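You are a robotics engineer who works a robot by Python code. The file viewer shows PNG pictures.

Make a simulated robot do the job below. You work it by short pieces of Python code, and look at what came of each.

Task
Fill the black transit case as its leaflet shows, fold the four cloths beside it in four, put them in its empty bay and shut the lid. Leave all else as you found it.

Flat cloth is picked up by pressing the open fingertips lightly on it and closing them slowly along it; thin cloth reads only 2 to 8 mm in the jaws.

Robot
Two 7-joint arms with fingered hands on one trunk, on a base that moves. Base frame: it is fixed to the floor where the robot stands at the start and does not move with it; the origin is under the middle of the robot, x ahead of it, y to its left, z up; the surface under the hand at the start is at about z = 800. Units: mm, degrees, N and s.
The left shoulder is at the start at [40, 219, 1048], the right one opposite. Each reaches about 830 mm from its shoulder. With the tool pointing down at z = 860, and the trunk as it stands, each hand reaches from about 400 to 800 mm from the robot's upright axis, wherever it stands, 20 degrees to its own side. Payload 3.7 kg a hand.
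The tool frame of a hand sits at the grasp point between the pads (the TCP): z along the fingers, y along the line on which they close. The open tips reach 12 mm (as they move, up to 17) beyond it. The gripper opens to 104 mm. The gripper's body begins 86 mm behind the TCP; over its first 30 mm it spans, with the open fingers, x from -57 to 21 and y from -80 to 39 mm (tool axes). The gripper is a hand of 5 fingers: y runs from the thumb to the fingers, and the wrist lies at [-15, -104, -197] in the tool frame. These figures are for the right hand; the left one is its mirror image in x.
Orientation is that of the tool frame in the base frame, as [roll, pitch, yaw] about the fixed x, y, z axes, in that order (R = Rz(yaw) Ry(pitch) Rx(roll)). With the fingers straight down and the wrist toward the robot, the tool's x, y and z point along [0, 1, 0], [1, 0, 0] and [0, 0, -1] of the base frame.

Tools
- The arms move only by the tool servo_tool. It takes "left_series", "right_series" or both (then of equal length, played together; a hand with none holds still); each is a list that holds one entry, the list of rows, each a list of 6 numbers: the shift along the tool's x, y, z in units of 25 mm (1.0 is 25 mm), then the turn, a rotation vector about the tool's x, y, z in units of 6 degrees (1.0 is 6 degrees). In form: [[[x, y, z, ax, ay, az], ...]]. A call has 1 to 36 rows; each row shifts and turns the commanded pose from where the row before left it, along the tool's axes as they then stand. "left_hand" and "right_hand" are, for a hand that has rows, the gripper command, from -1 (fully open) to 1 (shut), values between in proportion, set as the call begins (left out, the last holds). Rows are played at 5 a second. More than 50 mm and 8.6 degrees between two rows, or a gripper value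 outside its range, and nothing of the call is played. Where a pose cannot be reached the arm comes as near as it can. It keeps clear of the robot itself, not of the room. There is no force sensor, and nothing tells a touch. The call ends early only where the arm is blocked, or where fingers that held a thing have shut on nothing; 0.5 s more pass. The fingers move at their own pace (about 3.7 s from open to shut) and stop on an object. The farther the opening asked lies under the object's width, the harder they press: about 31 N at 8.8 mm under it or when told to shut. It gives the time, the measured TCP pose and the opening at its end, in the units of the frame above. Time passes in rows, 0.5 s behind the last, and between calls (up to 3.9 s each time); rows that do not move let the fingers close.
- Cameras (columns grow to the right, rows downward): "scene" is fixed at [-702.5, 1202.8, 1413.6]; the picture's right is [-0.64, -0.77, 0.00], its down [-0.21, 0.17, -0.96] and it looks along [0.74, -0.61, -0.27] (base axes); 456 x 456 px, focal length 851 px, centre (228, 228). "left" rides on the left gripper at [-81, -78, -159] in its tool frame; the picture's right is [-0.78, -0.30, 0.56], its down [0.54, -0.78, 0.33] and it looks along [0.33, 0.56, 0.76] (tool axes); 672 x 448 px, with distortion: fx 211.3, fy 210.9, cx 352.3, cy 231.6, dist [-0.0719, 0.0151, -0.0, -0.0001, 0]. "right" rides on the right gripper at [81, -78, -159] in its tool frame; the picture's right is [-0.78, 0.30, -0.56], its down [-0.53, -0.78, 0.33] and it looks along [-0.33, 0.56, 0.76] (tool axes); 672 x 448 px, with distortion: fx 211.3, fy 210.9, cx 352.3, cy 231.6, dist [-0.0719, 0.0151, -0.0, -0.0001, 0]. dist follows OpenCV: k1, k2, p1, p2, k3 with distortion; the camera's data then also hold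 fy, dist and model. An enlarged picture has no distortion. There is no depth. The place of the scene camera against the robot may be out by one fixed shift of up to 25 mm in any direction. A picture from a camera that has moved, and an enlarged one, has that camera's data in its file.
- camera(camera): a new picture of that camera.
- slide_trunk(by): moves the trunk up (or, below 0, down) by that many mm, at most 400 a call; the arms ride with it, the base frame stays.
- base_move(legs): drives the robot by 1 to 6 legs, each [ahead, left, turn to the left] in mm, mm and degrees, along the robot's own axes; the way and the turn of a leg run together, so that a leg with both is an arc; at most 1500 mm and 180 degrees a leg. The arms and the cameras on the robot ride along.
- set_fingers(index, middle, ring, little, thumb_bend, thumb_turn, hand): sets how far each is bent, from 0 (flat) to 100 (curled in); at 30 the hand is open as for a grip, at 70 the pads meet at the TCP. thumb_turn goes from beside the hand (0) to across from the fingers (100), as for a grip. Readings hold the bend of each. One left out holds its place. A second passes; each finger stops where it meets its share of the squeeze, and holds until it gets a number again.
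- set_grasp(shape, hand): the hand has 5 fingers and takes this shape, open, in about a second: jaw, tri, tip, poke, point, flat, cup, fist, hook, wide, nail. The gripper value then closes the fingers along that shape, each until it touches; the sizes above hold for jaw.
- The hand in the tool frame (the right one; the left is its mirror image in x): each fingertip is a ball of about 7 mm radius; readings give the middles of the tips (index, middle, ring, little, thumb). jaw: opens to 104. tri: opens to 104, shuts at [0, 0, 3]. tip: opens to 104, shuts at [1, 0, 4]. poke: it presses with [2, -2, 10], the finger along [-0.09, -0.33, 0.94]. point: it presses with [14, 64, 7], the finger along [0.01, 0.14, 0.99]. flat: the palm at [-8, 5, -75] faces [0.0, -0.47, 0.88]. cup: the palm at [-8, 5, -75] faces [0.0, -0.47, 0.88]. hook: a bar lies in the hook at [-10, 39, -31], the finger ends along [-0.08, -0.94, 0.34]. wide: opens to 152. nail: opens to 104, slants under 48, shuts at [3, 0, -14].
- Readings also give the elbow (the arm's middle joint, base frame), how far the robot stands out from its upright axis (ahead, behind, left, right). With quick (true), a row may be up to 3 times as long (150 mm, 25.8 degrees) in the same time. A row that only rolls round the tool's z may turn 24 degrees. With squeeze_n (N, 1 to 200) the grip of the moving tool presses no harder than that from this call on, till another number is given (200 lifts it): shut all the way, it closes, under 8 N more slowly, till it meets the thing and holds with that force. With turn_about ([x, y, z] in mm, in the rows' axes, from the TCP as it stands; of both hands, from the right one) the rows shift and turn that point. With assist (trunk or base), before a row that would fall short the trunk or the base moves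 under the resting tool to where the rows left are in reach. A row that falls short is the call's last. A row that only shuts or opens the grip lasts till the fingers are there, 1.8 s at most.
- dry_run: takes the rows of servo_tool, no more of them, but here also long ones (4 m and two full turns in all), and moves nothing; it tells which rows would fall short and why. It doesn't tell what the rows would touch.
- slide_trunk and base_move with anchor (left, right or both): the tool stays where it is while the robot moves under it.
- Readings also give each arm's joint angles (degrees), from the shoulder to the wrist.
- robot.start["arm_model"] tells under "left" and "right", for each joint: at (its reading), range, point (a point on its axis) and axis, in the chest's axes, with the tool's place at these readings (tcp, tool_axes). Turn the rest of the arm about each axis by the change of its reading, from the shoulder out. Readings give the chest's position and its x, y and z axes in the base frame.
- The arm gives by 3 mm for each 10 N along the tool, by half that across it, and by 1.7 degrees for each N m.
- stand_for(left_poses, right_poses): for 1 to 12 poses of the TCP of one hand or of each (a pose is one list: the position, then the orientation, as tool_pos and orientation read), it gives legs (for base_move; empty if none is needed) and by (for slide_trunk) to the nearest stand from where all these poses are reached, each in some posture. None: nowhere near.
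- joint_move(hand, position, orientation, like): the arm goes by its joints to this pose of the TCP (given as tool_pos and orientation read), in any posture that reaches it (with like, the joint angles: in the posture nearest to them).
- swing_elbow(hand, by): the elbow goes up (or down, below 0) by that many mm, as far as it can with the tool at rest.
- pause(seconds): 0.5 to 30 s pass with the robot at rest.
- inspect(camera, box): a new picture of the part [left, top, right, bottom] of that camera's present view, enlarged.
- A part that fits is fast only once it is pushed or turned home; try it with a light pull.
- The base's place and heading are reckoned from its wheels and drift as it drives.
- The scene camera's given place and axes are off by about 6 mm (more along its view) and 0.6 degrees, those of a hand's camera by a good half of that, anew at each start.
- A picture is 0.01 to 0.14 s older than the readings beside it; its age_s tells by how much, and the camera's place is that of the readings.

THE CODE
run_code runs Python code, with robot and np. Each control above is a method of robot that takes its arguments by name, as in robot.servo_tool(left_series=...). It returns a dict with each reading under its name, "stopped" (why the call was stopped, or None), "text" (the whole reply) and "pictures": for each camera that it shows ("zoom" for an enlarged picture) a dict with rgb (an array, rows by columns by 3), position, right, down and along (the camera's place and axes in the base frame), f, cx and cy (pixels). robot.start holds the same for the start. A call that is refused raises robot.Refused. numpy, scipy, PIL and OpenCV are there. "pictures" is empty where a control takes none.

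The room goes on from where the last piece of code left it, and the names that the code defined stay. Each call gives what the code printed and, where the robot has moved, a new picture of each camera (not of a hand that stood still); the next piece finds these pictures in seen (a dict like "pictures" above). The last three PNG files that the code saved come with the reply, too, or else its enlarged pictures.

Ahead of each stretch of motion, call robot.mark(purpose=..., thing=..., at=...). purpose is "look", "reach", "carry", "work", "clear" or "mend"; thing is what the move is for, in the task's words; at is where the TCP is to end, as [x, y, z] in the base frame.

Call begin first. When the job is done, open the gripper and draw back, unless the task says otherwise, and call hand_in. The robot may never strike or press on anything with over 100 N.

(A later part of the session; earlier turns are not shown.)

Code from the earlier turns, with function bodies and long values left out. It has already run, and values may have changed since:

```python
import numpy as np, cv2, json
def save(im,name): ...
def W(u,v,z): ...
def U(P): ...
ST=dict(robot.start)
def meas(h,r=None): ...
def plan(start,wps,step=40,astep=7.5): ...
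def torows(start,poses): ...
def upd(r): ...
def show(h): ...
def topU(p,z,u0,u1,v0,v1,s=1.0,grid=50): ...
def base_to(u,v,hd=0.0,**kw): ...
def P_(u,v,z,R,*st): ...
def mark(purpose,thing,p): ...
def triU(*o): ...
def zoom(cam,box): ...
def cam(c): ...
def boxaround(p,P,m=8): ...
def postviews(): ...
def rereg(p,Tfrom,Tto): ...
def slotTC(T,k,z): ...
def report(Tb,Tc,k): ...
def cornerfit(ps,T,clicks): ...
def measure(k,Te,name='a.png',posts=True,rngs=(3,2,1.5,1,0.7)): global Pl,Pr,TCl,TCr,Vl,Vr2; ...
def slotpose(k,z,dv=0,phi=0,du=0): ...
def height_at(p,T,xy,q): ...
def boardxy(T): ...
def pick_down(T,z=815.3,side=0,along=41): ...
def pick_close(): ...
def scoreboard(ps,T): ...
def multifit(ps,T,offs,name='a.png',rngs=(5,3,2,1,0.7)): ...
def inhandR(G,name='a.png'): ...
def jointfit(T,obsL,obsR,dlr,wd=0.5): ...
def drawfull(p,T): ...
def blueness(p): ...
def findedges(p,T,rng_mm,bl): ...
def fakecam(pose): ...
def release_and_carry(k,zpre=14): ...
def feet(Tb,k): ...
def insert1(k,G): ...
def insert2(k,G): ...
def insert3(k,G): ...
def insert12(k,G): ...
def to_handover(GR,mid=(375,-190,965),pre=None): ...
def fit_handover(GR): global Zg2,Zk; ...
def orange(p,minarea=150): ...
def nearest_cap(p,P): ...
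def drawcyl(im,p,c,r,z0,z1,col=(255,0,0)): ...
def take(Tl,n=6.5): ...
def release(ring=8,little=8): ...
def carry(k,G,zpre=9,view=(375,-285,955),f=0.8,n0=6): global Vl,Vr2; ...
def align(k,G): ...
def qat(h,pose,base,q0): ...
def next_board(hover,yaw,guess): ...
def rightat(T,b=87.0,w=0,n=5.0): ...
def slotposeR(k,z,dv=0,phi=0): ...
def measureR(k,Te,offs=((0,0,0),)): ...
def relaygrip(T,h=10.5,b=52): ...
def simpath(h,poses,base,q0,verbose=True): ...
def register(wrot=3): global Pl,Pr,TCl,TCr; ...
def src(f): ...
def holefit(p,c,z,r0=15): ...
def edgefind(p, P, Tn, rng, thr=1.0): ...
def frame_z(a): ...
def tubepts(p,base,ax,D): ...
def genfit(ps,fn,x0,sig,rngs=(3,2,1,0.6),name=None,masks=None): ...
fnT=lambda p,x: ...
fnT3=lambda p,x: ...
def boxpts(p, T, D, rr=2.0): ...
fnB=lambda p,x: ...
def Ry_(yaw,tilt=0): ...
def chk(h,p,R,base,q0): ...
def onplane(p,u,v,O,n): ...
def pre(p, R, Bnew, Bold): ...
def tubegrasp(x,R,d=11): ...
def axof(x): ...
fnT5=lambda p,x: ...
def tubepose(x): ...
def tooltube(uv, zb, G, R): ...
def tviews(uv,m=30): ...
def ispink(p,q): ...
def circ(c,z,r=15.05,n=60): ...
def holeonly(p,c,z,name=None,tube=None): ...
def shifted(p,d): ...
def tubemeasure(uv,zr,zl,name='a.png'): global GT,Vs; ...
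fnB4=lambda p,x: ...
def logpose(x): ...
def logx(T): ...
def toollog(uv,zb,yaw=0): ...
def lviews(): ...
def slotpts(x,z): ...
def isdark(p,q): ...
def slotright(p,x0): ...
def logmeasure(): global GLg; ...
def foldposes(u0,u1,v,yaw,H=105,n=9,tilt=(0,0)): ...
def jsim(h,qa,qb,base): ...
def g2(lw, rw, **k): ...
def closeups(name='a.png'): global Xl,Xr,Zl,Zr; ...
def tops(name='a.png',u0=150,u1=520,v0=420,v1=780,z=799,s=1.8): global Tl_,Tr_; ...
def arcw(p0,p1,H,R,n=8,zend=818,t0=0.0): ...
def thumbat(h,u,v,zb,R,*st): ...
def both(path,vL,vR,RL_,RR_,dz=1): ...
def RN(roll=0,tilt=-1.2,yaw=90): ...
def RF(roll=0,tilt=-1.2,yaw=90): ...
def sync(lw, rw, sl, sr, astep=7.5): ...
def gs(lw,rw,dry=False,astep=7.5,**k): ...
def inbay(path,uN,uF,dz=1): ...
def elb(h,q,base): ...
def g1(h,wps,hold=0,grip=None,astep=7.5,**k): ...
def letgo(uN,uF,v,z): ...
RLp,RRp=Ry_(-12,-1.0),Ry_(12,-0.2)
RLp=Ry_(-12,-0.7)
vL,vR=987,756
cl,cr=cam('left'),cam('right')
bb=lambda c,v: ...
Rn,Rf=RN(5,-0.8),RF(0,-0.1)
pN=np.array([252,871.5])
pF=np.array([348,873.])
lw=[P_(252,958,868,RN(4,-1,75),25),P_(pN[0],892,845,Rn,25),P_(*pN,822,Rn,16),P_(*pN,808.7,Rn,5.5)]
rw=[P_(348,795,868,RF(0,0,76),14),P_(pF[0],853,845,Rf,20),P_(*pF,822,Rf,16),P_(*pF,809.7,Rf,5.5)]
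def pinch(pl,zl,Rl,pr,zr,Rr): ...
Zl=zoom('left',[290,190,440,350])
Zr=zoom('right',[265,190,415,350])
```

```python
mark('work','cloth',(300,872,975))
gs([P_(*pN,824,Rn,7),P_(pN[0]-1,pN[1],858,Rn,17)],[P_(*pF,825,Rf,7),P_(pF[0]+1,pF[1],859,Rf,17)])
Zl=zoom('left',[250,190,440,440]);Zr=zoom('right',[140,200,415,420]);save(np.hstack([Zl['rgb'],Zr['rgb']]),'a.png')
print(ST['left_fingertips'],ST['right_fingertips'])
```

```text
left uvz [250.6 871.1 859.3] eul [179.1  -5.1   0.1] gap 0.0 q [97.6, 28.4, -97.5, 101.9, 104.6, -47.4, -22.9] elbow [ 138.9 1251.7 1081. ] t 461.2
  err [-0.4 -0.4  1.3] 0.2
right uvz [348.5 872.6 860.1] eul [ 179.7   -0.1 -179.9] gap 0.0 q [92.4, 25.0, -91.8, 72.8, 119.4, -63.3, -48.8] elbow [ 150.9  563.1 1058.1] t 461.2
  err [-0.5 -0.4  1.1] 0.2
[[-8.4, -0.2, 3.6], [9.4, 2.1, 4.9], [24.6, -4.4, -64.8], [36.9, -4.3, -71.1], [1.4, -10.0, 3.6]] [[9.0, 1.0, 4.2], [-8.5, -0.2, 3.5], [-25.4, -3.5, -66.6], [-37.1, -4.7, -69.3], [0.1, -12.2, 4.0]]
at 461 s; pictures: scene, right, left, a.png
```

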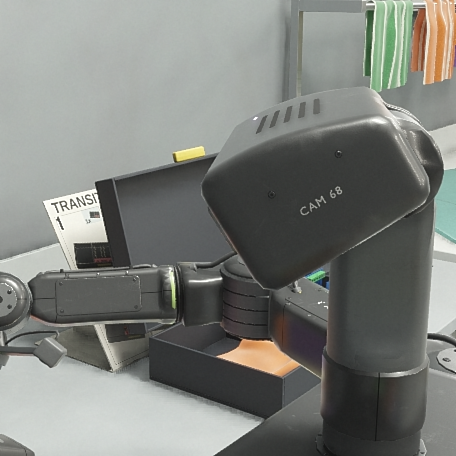

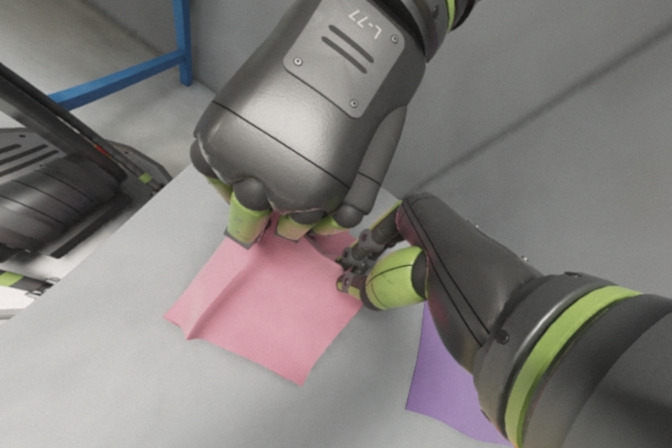

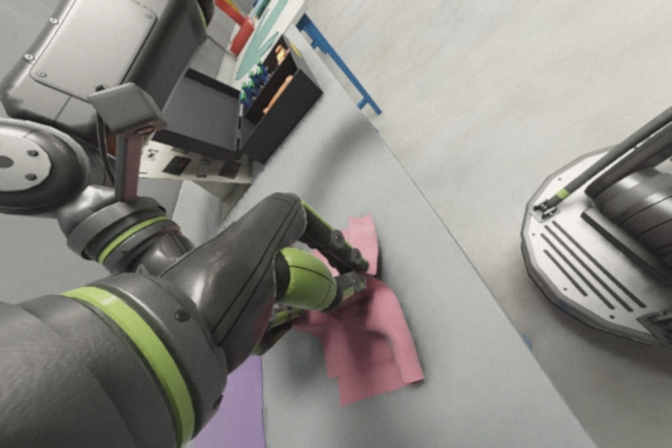

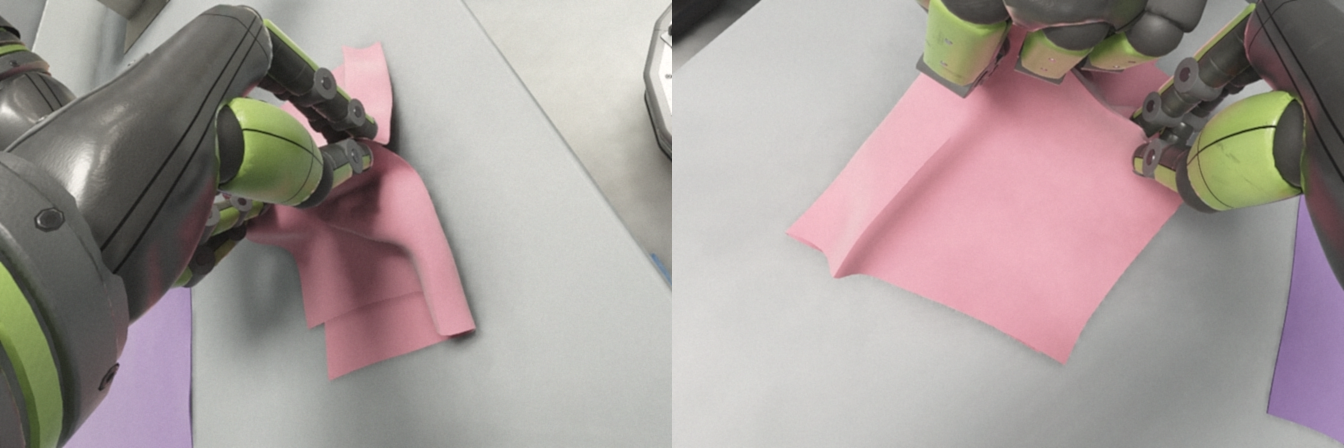

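```python
gs([P_(262,885,930,Rn,26),P_(275,905,985,Rn,24)],[P_(362,886,931,Rf,26),P_(376,906,986,Rf,24)],hold=1)
Zl=zoom('left',[300,210,470,380]);Zr=zoom('right',[190,200,400,380]);save(np.hstack([Zl['rgb'],Zr['rgb']]),'a.png')
```

```text
left uvz [275.8 905.6 986.1] eul [179.2  -5.2   0.3] gap 0.0 q [106.8, 30.4, -87.8, 92.5, 118.3, -64.0, -30.0] elbow [ 124.6 1260.4 1129.1] t 462.9
  err [0.8 0.6 1.1] 0.4
right uvz [374.7 907.6 986.2] eul [ 179.7   -0.2 -179.9] gap 0.0 q [103.1, 12.8, -86.6, 52.6, 124.4, -77.8, -48.9] elbow [ 159.9  629.  1118. ] t 462.9
  err [-1.3  1.6  0.2] 0.3
at 463 s; pictures: scene, right, left, a.png
```

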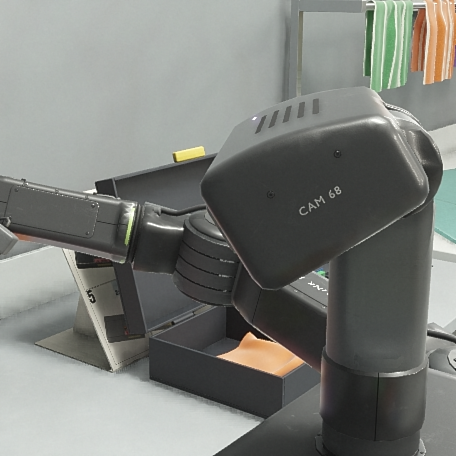

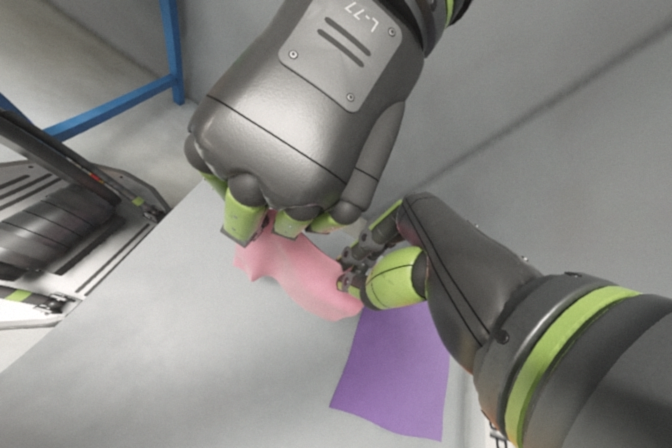

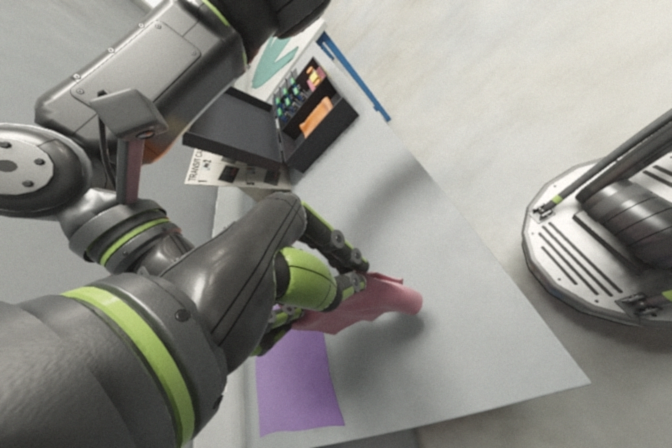

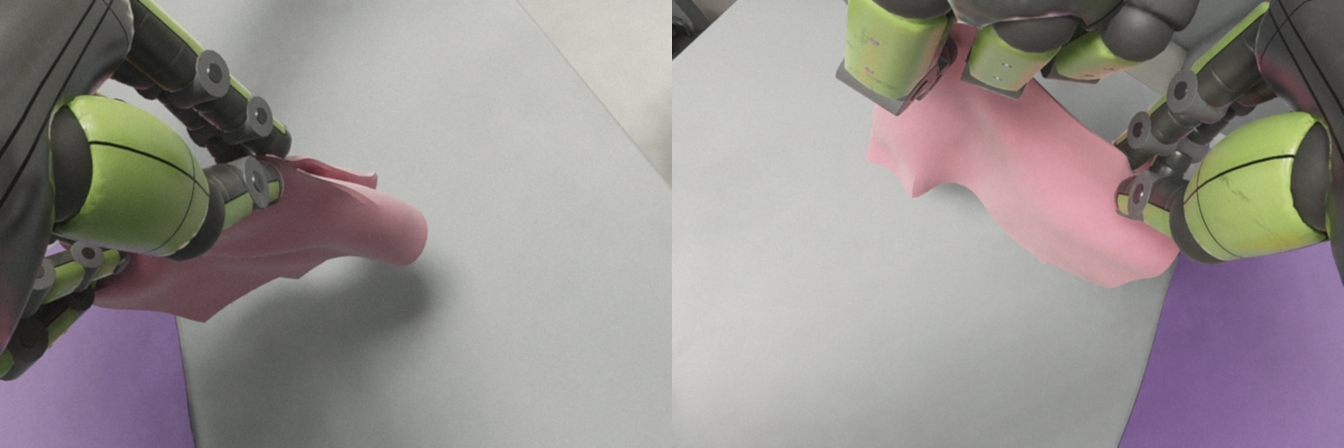

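```python
mark('carry','cloth',(350,260,862))
base_to(-161,463,0);CMD={};show('left');show('right')
Za=zoom('left',[310,140,470,300]);Zb=zoom('right',[60,200,360,440])
save(np.hstack([topU(Za,872,190,490,170,440,2),topU(Zb,872,190,490,170,440,2)]),'a.png')
```

```text
None [-267.9, 406.5, 14.4] [-161.6  459.2    0. ] [630.0, 400.0, 430.0, 340.0] [-264.0, 410.2, 1045.4]
left uvz [302.2 470.7 986.3] eul [179.2  -5.2   0.4] gap 0.0 q [106.9, 30.4, -87.8, 92.5, 118.3, -64.0, -30.0] elbow [ 149.9  824.1 1129. ] t 466.1
right uvz [401.2 472.4 987.2] eul [ 179.8   -0.2 -179.8] gap 0.0 q [103.2, 12.8, -86.5, 52.8, 124.4, -77.7, -48.8] elbow [ 186.9  192.5 1119. ] t 466.1
at 466 s; pictures: scene, right, left, a.png
```

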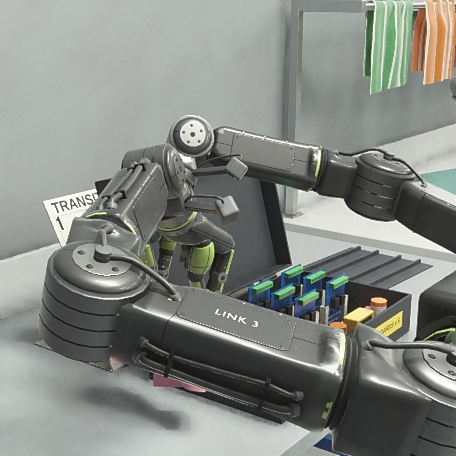

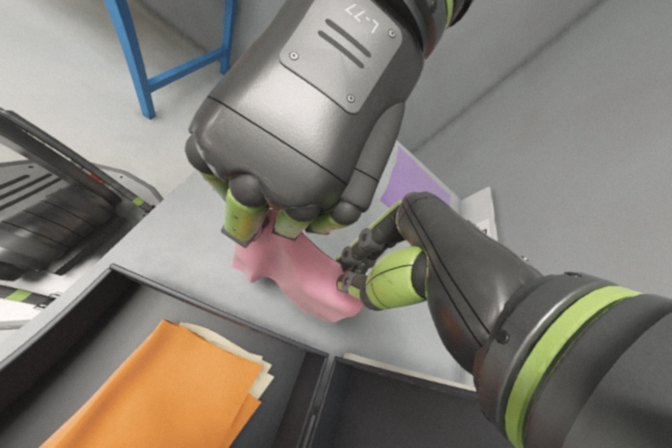

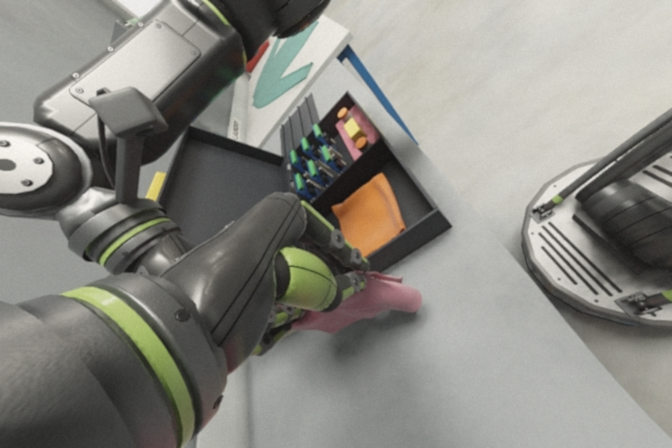

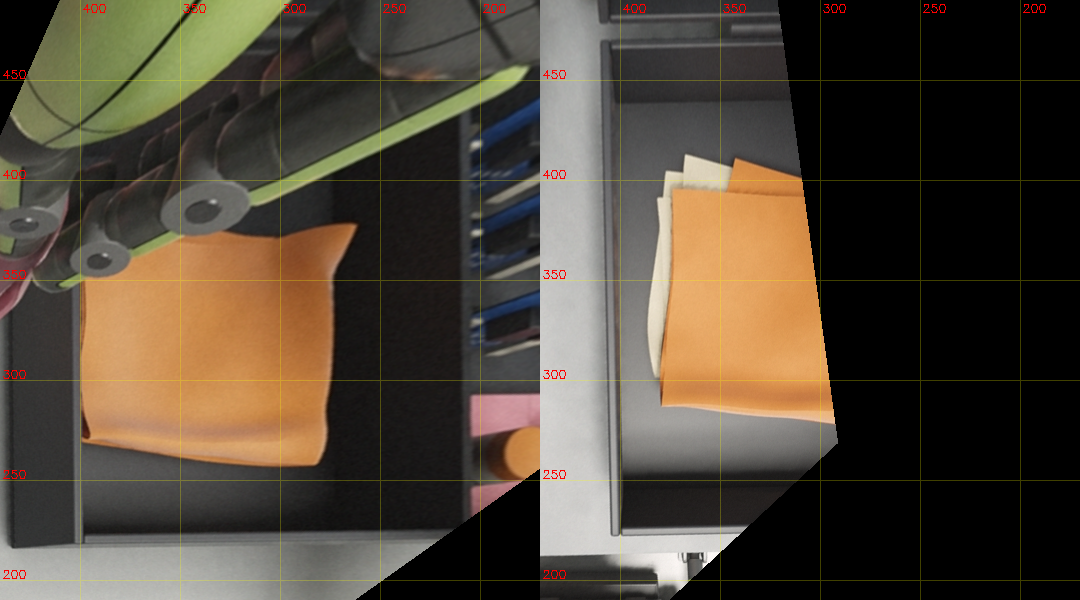

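```python
cl,cr=cam('left'),cam('right');print(triU((cl,406,231),(cr,161,319)))
path=[(458,968,30),(400,957,28),(335,924,24),(292,893,20),(270,872,16),(257,858,12)]
lw,rw=inbay(path,297,397)
gs(lw,rw,dry=True);gs(lw,rw)
Zl=zoom('left',[250,190,460,440]);Zr=zoom('right',[150,170,415,400]);save(np.hstack([Zl['rgb'],Zr['rgb']]),'a.png')
```

```text
(array([280.6, 378.2, 828.4]), [1.1, 1.1])
15 every row is in reach
left uvz [298.1 254.4 858.4] eul [179.3  -5.1   0.1] gap 0.0 q [94.3, -4.1, -94.0, 70.6, 102.9, -49.9, -20.5] elbow [ 193.3  639.3 1067.9] t 471.4
  err [ 1.1 -2.6  0.4] 0.2
right uvz [396.7 255.3 858.7] eul [ 179.7   -0.2 -179.8] gap 0.0 q [89.7, 41.0, -87.0, 64.9, 123.0, -77.8, -69.0] elbow [ 135.1   49.7 1046.1] t 471.4
  err [-0.3 -1.7 -0.3] 0.3
at 471 s; pictures: scene, right, left, a.png
```

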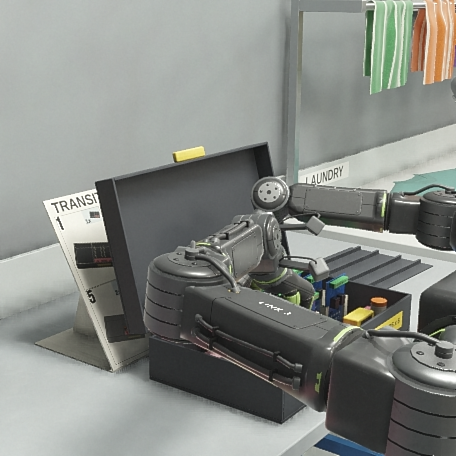

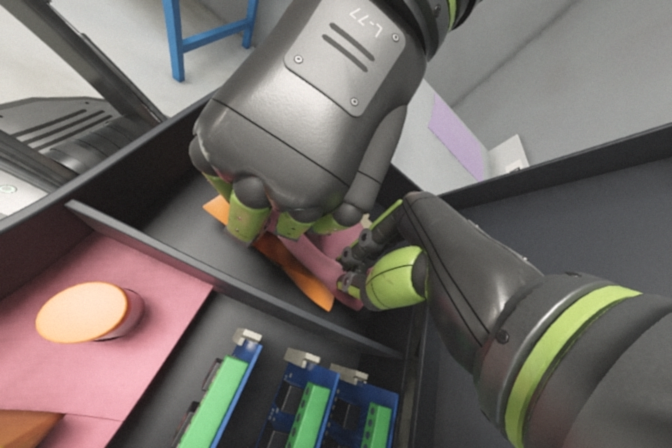

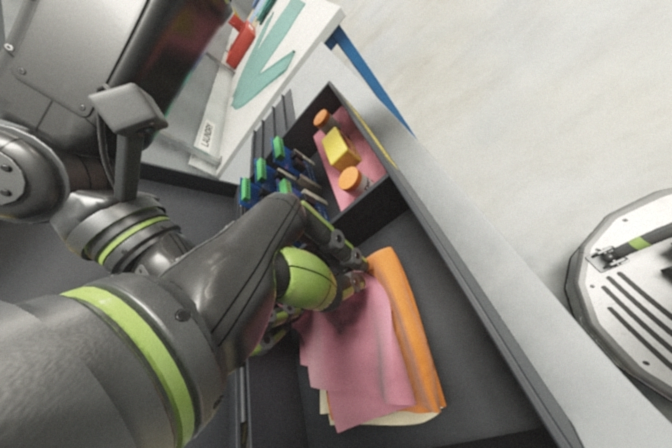

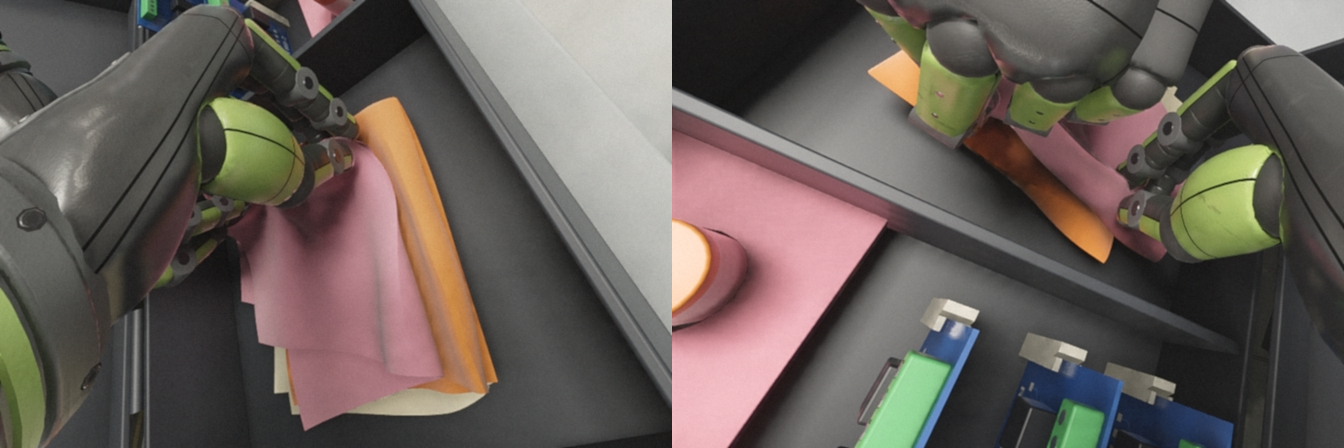

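```python
Zl=zoom('left',[285,260,440,448]);Zr=zoom('right',[270,195,410,330])
save(np.hstack([Zl['rgb'],Zr['rgb']]),'a.png');save(np.hstack([topU(Zl,838,240,470,200,410,2.6),topU(Zr,838,240,470,200,410,2.6)]),'b.png')
```

```text
at 471 s; pictures: a.png, b.png
```

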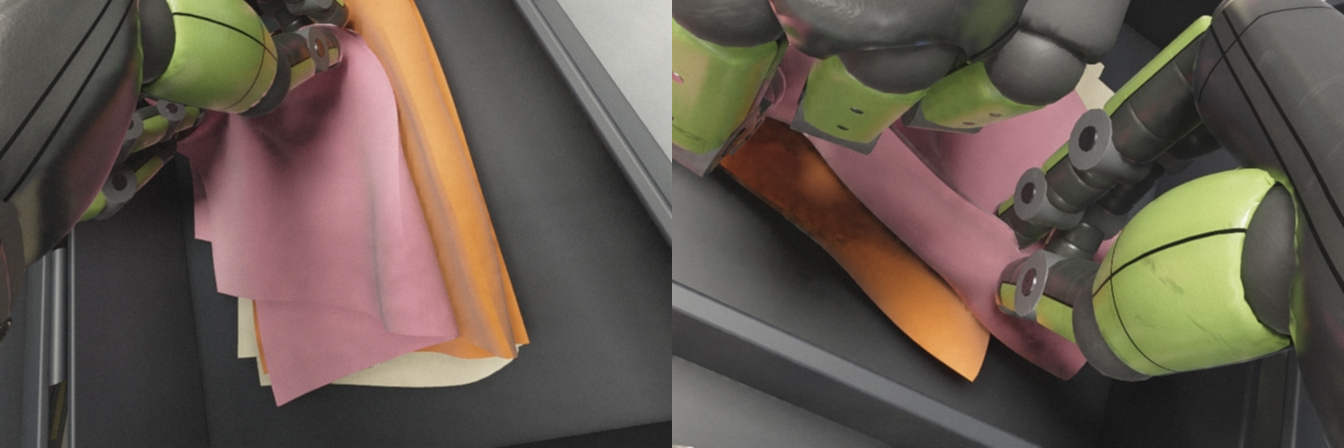

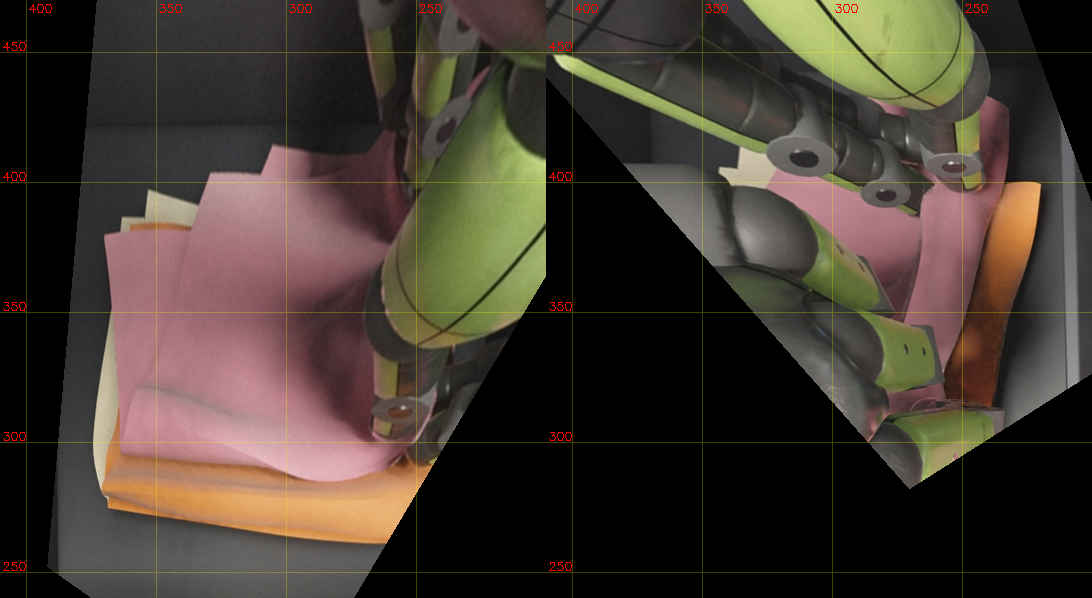

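```python
lw,rw=inbay([(244,860,7)],297,397);gs(lw,rw)
mark('clear','cloth',(347,260,935))
lw=[P_(297,244,860,Rn)]*2+[P_(297,246,866,Rn,3),P_(297,248,880,Rn,7),P_(297,275,938,Rn,28)]
rw=[P_(397,244,861,Rf)]*2+[P_(397,246,867,Rf,3),P_(397,248,881,Rf,7),P_(397,262,939,Rf,28)]
gs(lw,rw,lg=0.6,rg=0.6)
Zl=zoom('left',[290,220,470,410]);Zr=zoom('right',[200,170,380,340]);save(np.hstack([Zl['rgb'],Zr['rgb']]),'a.png')
save(np.hstack([topU(Zl,840,240,470,200,410,2.6),topU(Zr,840,240,470,200,410,2.6)]),'b.png')
```

```text
left uvz [297.6 241.2 860.2] eul [179.4  -5.1   0. ] gap 0.0 q [94.2, -6.5, -93.6, 67.8, 103.0, -50.4, -20.9] elbow [ 192.1  625.2 1068.1] t 472.2
  err [ 0.6 -2.8  0.2] 0.2
right uvz [396.2 241.1 859.7] eul [ 179.7   -0.3 -179.8] gap 0.0 q [89.6, 41.9, -86.4, 64.0, 123.1, -79.2, -70.4] elbow [ 131.9   45.4 1045. ] t 472.2
  err [-0.8 -2.9 -1.3] 0.4
left uvz [296.7 272.1 938.5] eul [179.4  -5.1   0.2] gap 21.6 q [101.7, -1.3, -89.0, 71.9, 108.1, -56.9, -20.2] elbow [ 188.9  654.7 1110.9] t 475.5
  err [-0.3 -2.9  0.5] 0.3
right uvz [397.2 260.  939.2] eul [ 179.7   -0.1 -179.8] gap 20.2 q [97.5, 38.9, -85.2, 62.0, 124.5, -85.2, -64.6] elbow [ 139.5   58.8 1080.9] t 475.5
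  err [ 0.2 -2.   0.2] 0.3
at 476 s; pictures: scene, right, left, a.png, b.png
```

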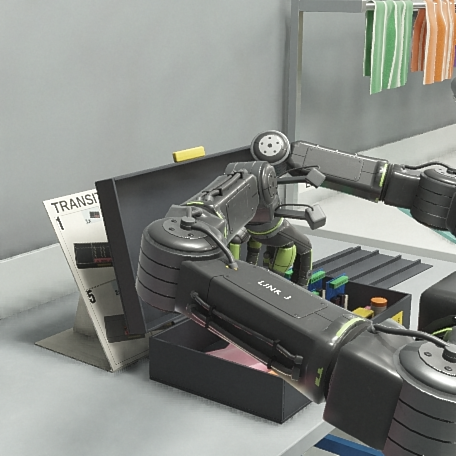

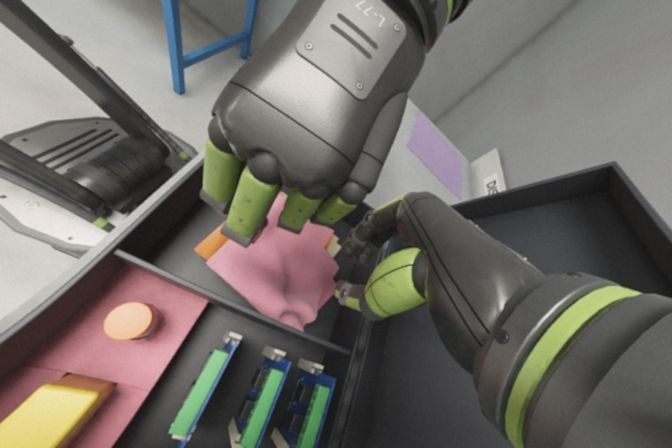

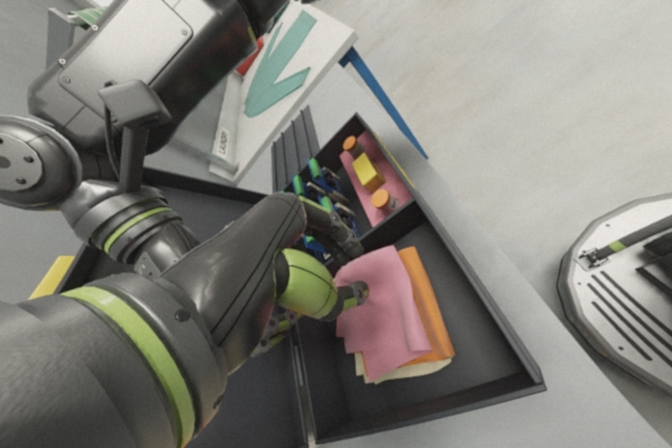

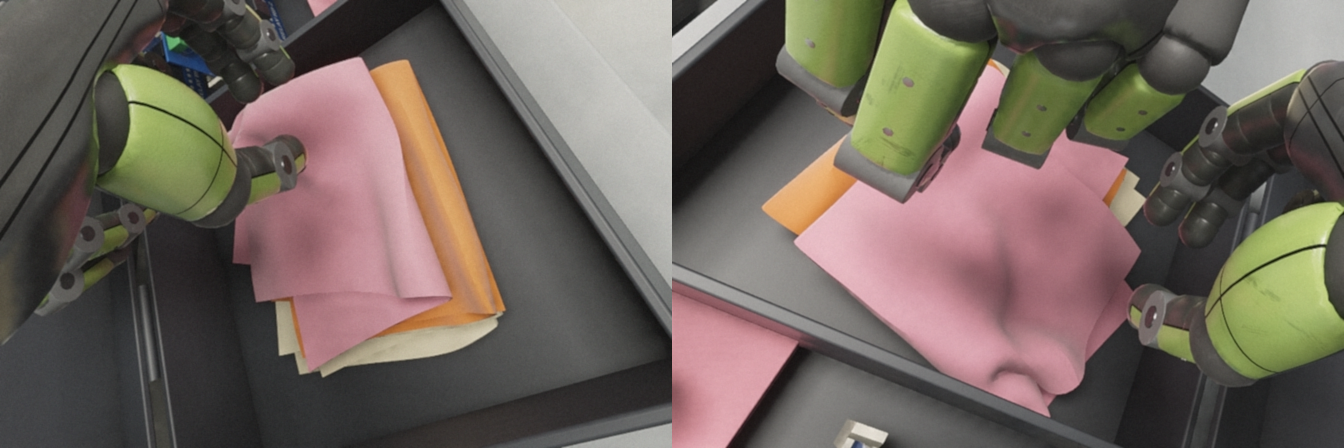

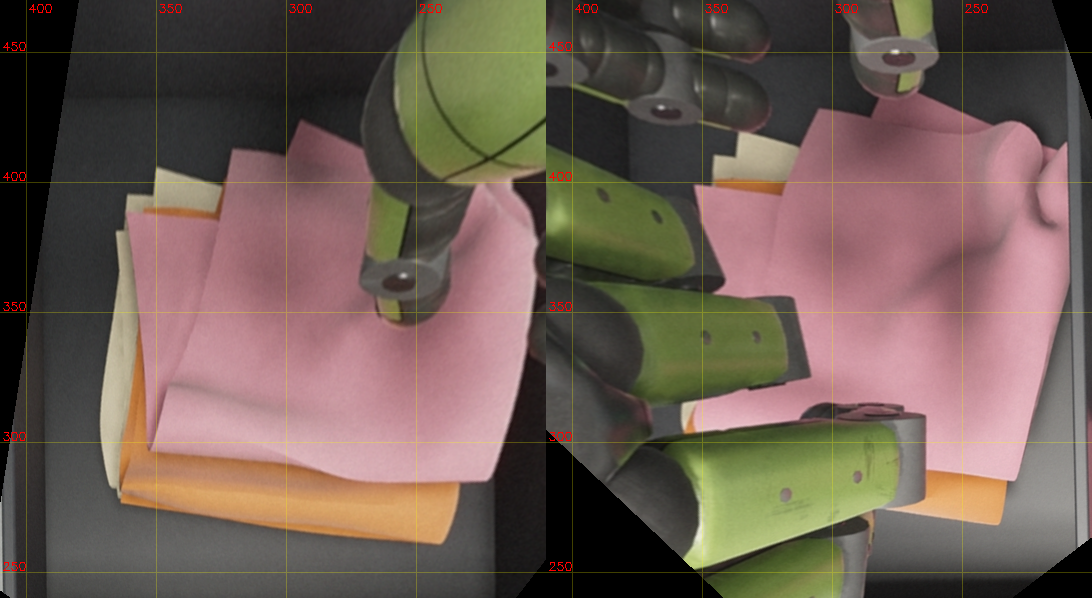

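```python
mark('mend','cloth',(312,333,850))
RLm=Ry_(-12,0)
CMD={}
gs([P_(300,305,935,RN(3,-0.5,55),30),P_(308,333,900,RLm,25)],[P_(398,200,950,Rf,30),P_(400,165,950,Rf,30)],lg=0.25,astep=8.3)
Zl=zoom('left',[320,220,480,370]);Zr=zoom('right',[180,110,350,270]);save(np.hstack([Zl['rgb'],Zr['rgb']]),'a.png')
save(np.hstack([topU(Zl,840,240,470,200,410,2.6),topU(Zr,840,240,470,200,410,2.6)]),'b.png')
```

```text
left uvz [308.9 333.1 898.7] eul [-179.8    0.1   78. ] gap 38.4 q [115.9, -2.0, -107.8, 91.8, 77.5, -65.7, 87.8] elbow [ 166.6  651.1 1178. ] t 478.8
  err [ 0.9  0.1 -1.3] 0.2
right uvz [399.7 165.9 949.1] eul [-180.     0.   179.7] gap 20.2 q [99.1, 42.7, -85.5, 50.6, 124.9, -94.8, -75.8] elbow [ 125.9   41.9 1086. ] t 478.8
  err [-0.3  0.9 -0.9] 0.3
at 479 s; pictures: scene, right, left, a.png, b.png
```

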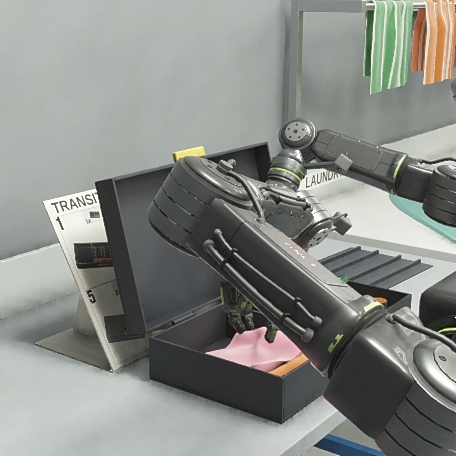

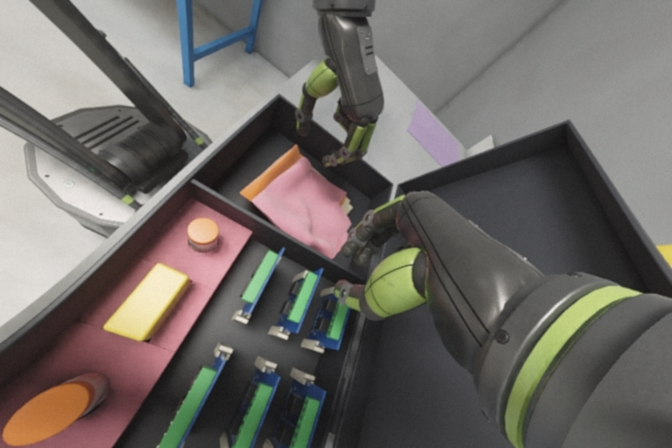

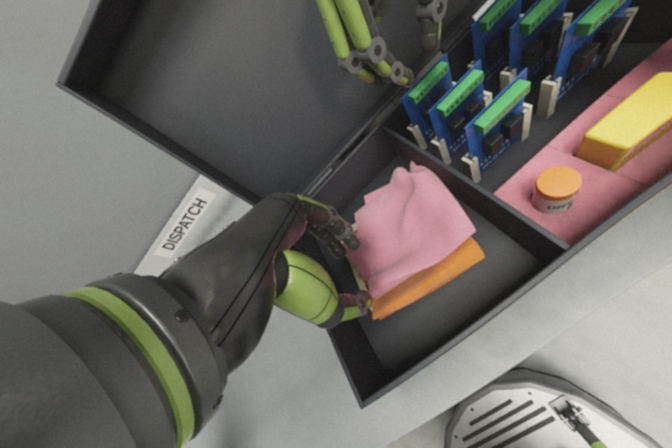

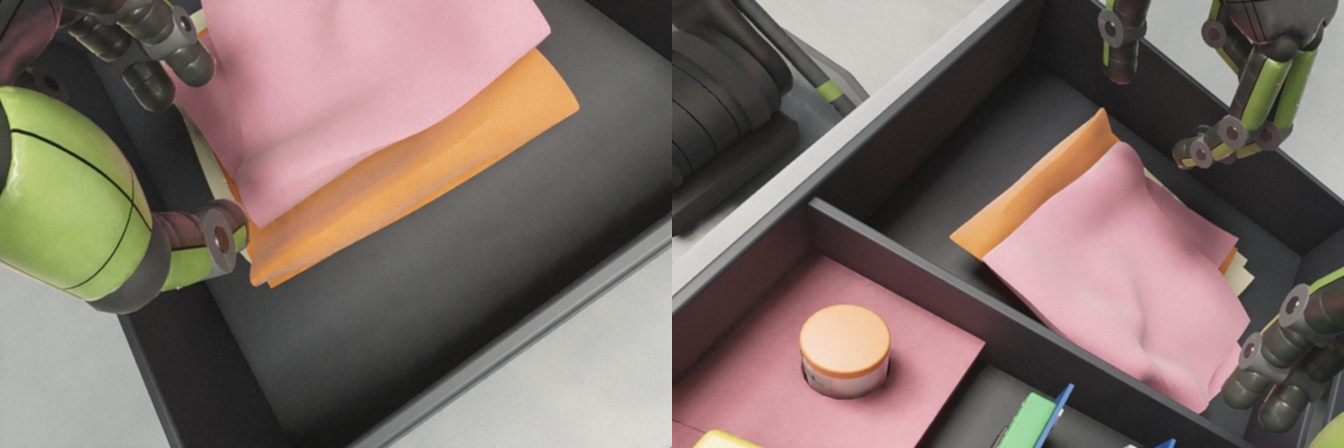

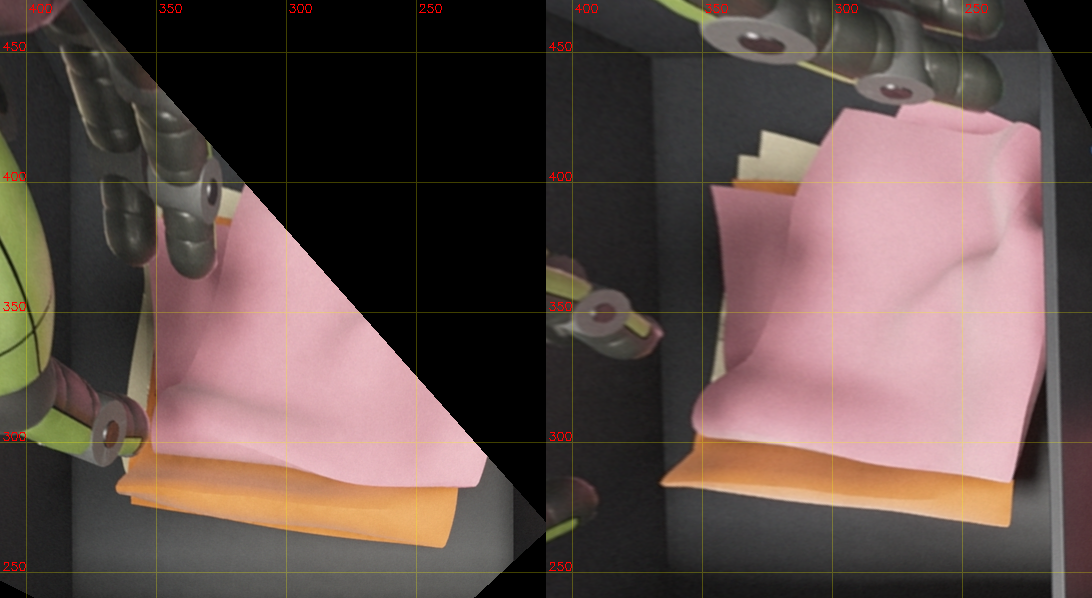

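```python
upd(robot.set_fingers(hand='left',index=50,middle=50,thumb_bend=67));print(ST['left_fingertips'])
CMD={}
g1('left',[P_(306,334,855,RLm,22),P_(306,334,836.5,RLm,6.5)])
print(ST['left_fingertips'])
Zl=zoom('left',[300,200,430,340]);cr=cam('right');Zr=zoom('right',boxaround(cr,[W(u,v,z) for u in (265,360) for v in (300,365) for z in (820,860)],2));save(np.hstack([Zl['rgb'],Zr['rgb']]),'a.png')
```

```text
[[-5.7, 33.3, 4.2], [11.0, 32.3, 4.0], [24.6, -7.5, -56.0], [35.9, -7.7, -61.6], [-2.6, -12.2, 3.4]]
left uvz [306.1 333.6 836.8] eul [-179.8    0.2   77.9] gap 30.2 q [104.9, -1.7, -107.2, 93.3, 65.5, -68.4, 91.8] elbow [ 186.5  653.4 1121. ] t 481.1
  err [ 0.1 -0.4  0.3] 0.3
[[-5.7, 33.3, 4.2], [11.0, 32.3, 4.0], [24.6, -7.5, -56.0], [35.9, -7.7, -61.6], [-2.6, -12.2, 3.4]]
at 481 s; pictures: scene, left, a.png
```

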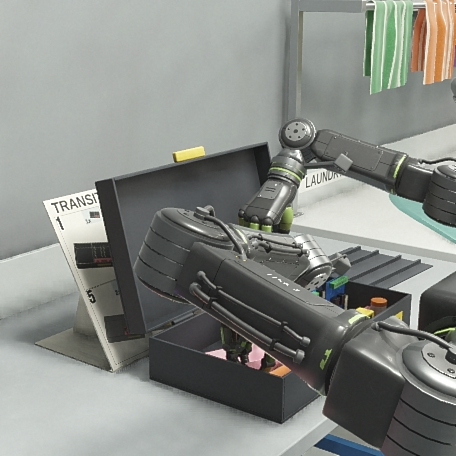

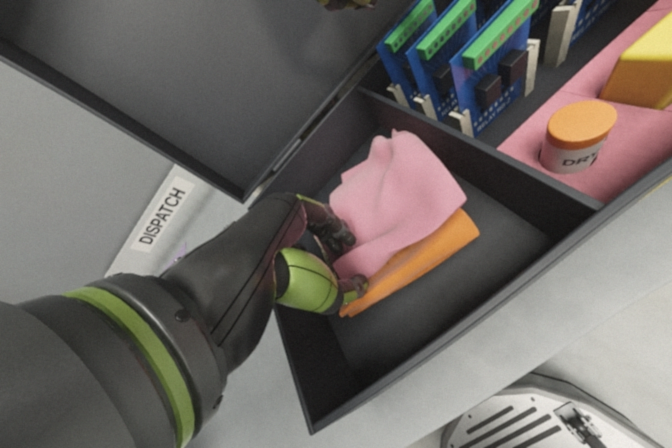

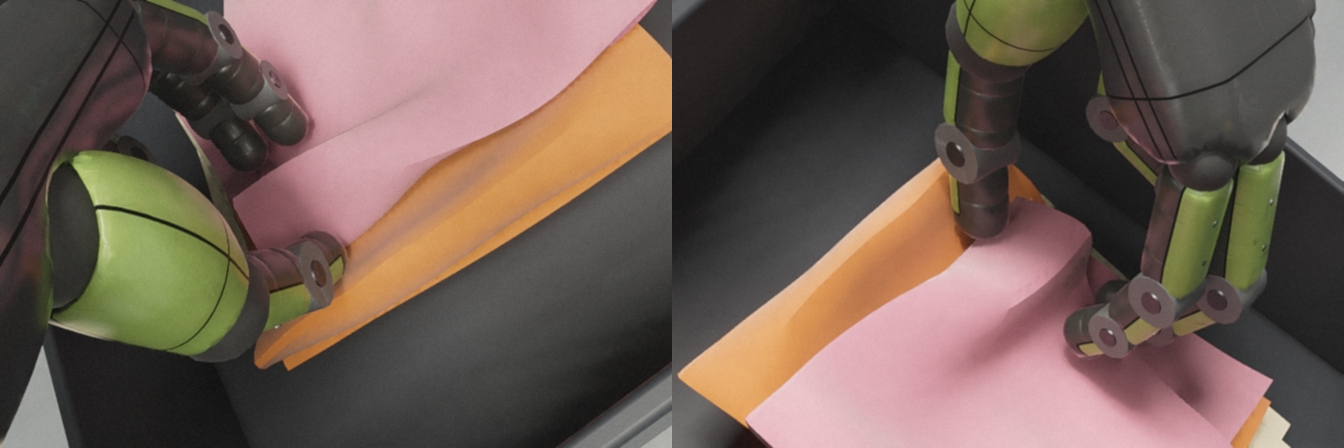

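```python
upd(robot.set_fingers(hand='left',index=73,middle=73,thumb_bend=70,thumb_turn=100));print(ST['left_fingertips'])
if ST['left_fingertips'][0][1]>7: upd(robot.pause(seconds=1.0));print(ST['left_fingertips'],ST['left_finger_gap'])
def mview():
    cr=cam('right');p=U(meas('left')[0]);Zl=zoom('left',[300,200,450,350]);Zr=zoom('right',boxaround(cr,[W(u,v,z) for u in (265,360) for v in (290,365) for z in (820,p[2]+25)],2));save(np.hstack([Zl['rgb'],Zr['rgb']]),'a.png')
mview()
```

```text
[[-6.1, 4.2, 2.2], [10.9, 1.8, -1.2], [24.6, -7.5, -56.0], [35.9, -7.7, -61.6], [-0.4, -10.5, 4.3]]
at 482 s; pictures: scene, left, a.png
```

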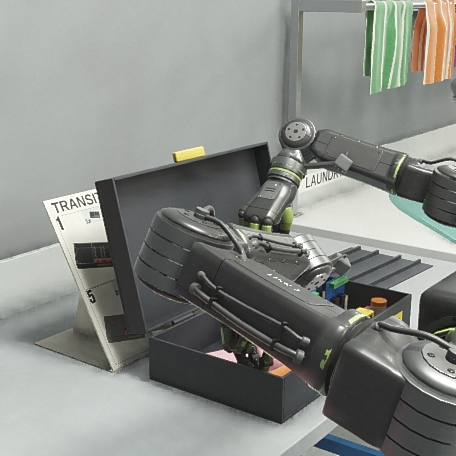

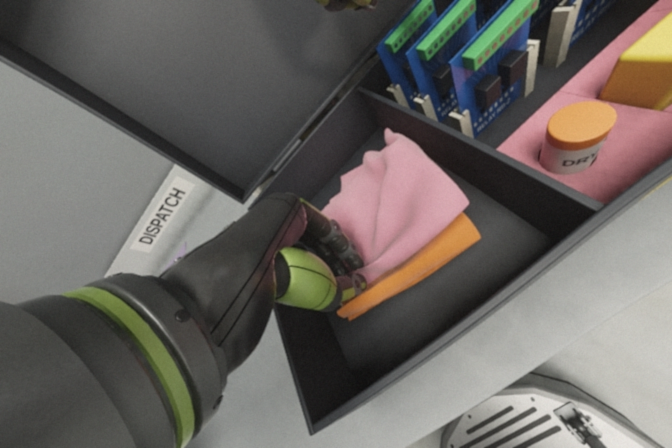

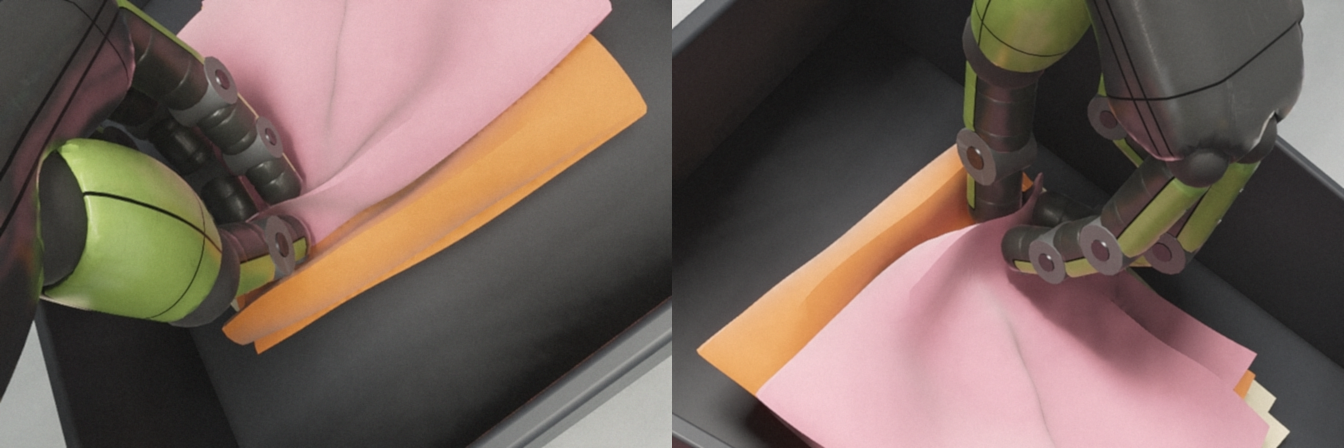

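```python
g1('left',[P_(306,334,836.5,RLm)]*3+[P_(306,333,848,RLm,6),P_(306,326,872,RLm,13)],grip=1,squeeze_n=25)
print(ST['left_fingertips'],ST['left_finger_gap']);mview()
```

```text
left uvz [305.7 326.1 872.3] eul [-179.9    0.2   77.9] gap 0.0 q [106.5, -1.8, -102.6, 91.9, 68.4, -71.9, 88.3] elbow [ 184.2  651.8 1132. ] t 485.2
  err [-0.3  0.1  0.3] 0.2
[[-9.2, 4.3, 4.7], [8.7, 3.9, 3.8], [25.7, -5.3, -66.3], [37.1, -5.6, -70.2], [0.5, -5.4, 3.7]] 0.0
at 485 s; pictures: scene, left, a.png
```

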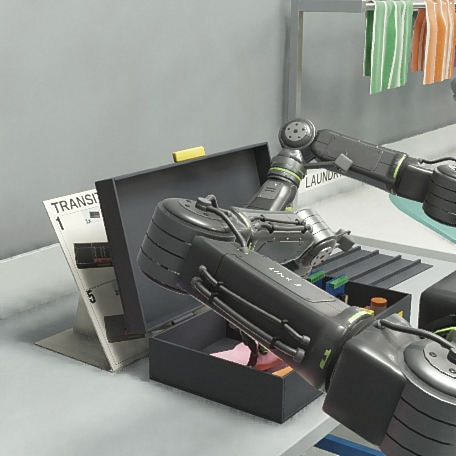

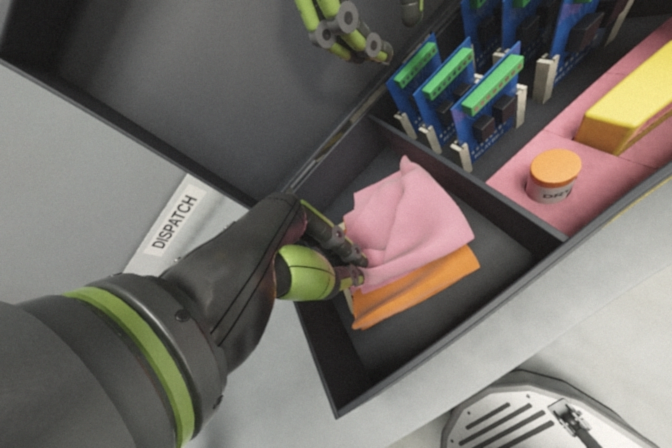

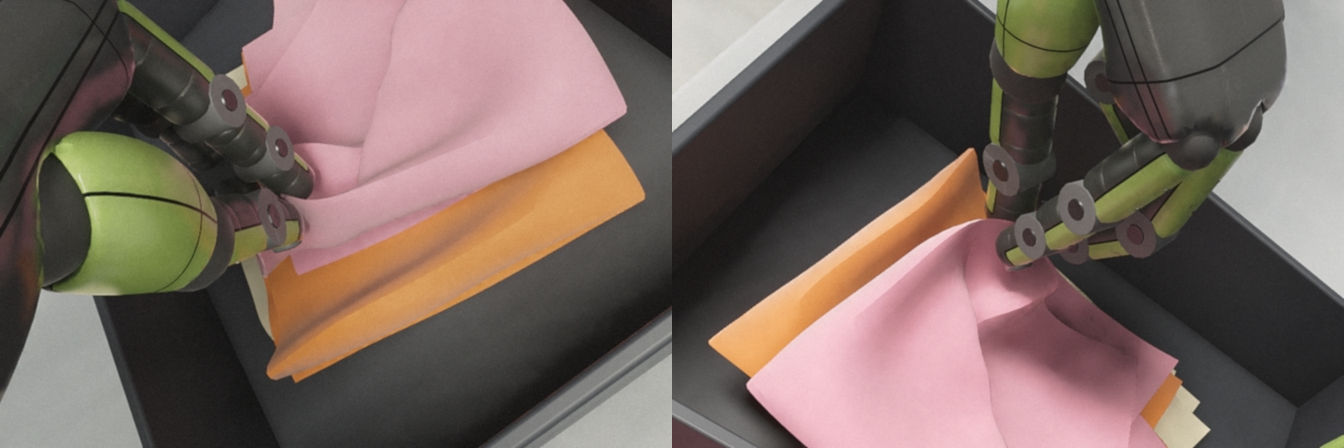

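```python
wps=[P_(320,312,960,RLm,26),P_(350,345,1050,RLm,28),P_(395,470,1085,RLm,32),P_(400,610,1020,RLm,32),P_(355,715,905,RLm,30),P_(325,765,826,RLm,22)]
s=CMD['left'];print(robot.dry_run(left_series=[torows(s,plan(s,wps))])['text'].split('\n')[0])
mark('mend','cloth',(325,765,826))
g1('left',wps[:3])
```

```text
every row is in reach
left uvz [ 395.2  469.5 1085.6] eul [-179.9    0.    77.8] gap 0.0 q [114.6, 15.4, -81.5, 75.1, 81.6, -85.8, 48.5] elbow [ 160.4  746.5 1179.1] t 488.3
  err [ 0.2 -0.5  0.6] 0.2
at 488 s; pictures: scene, left
```

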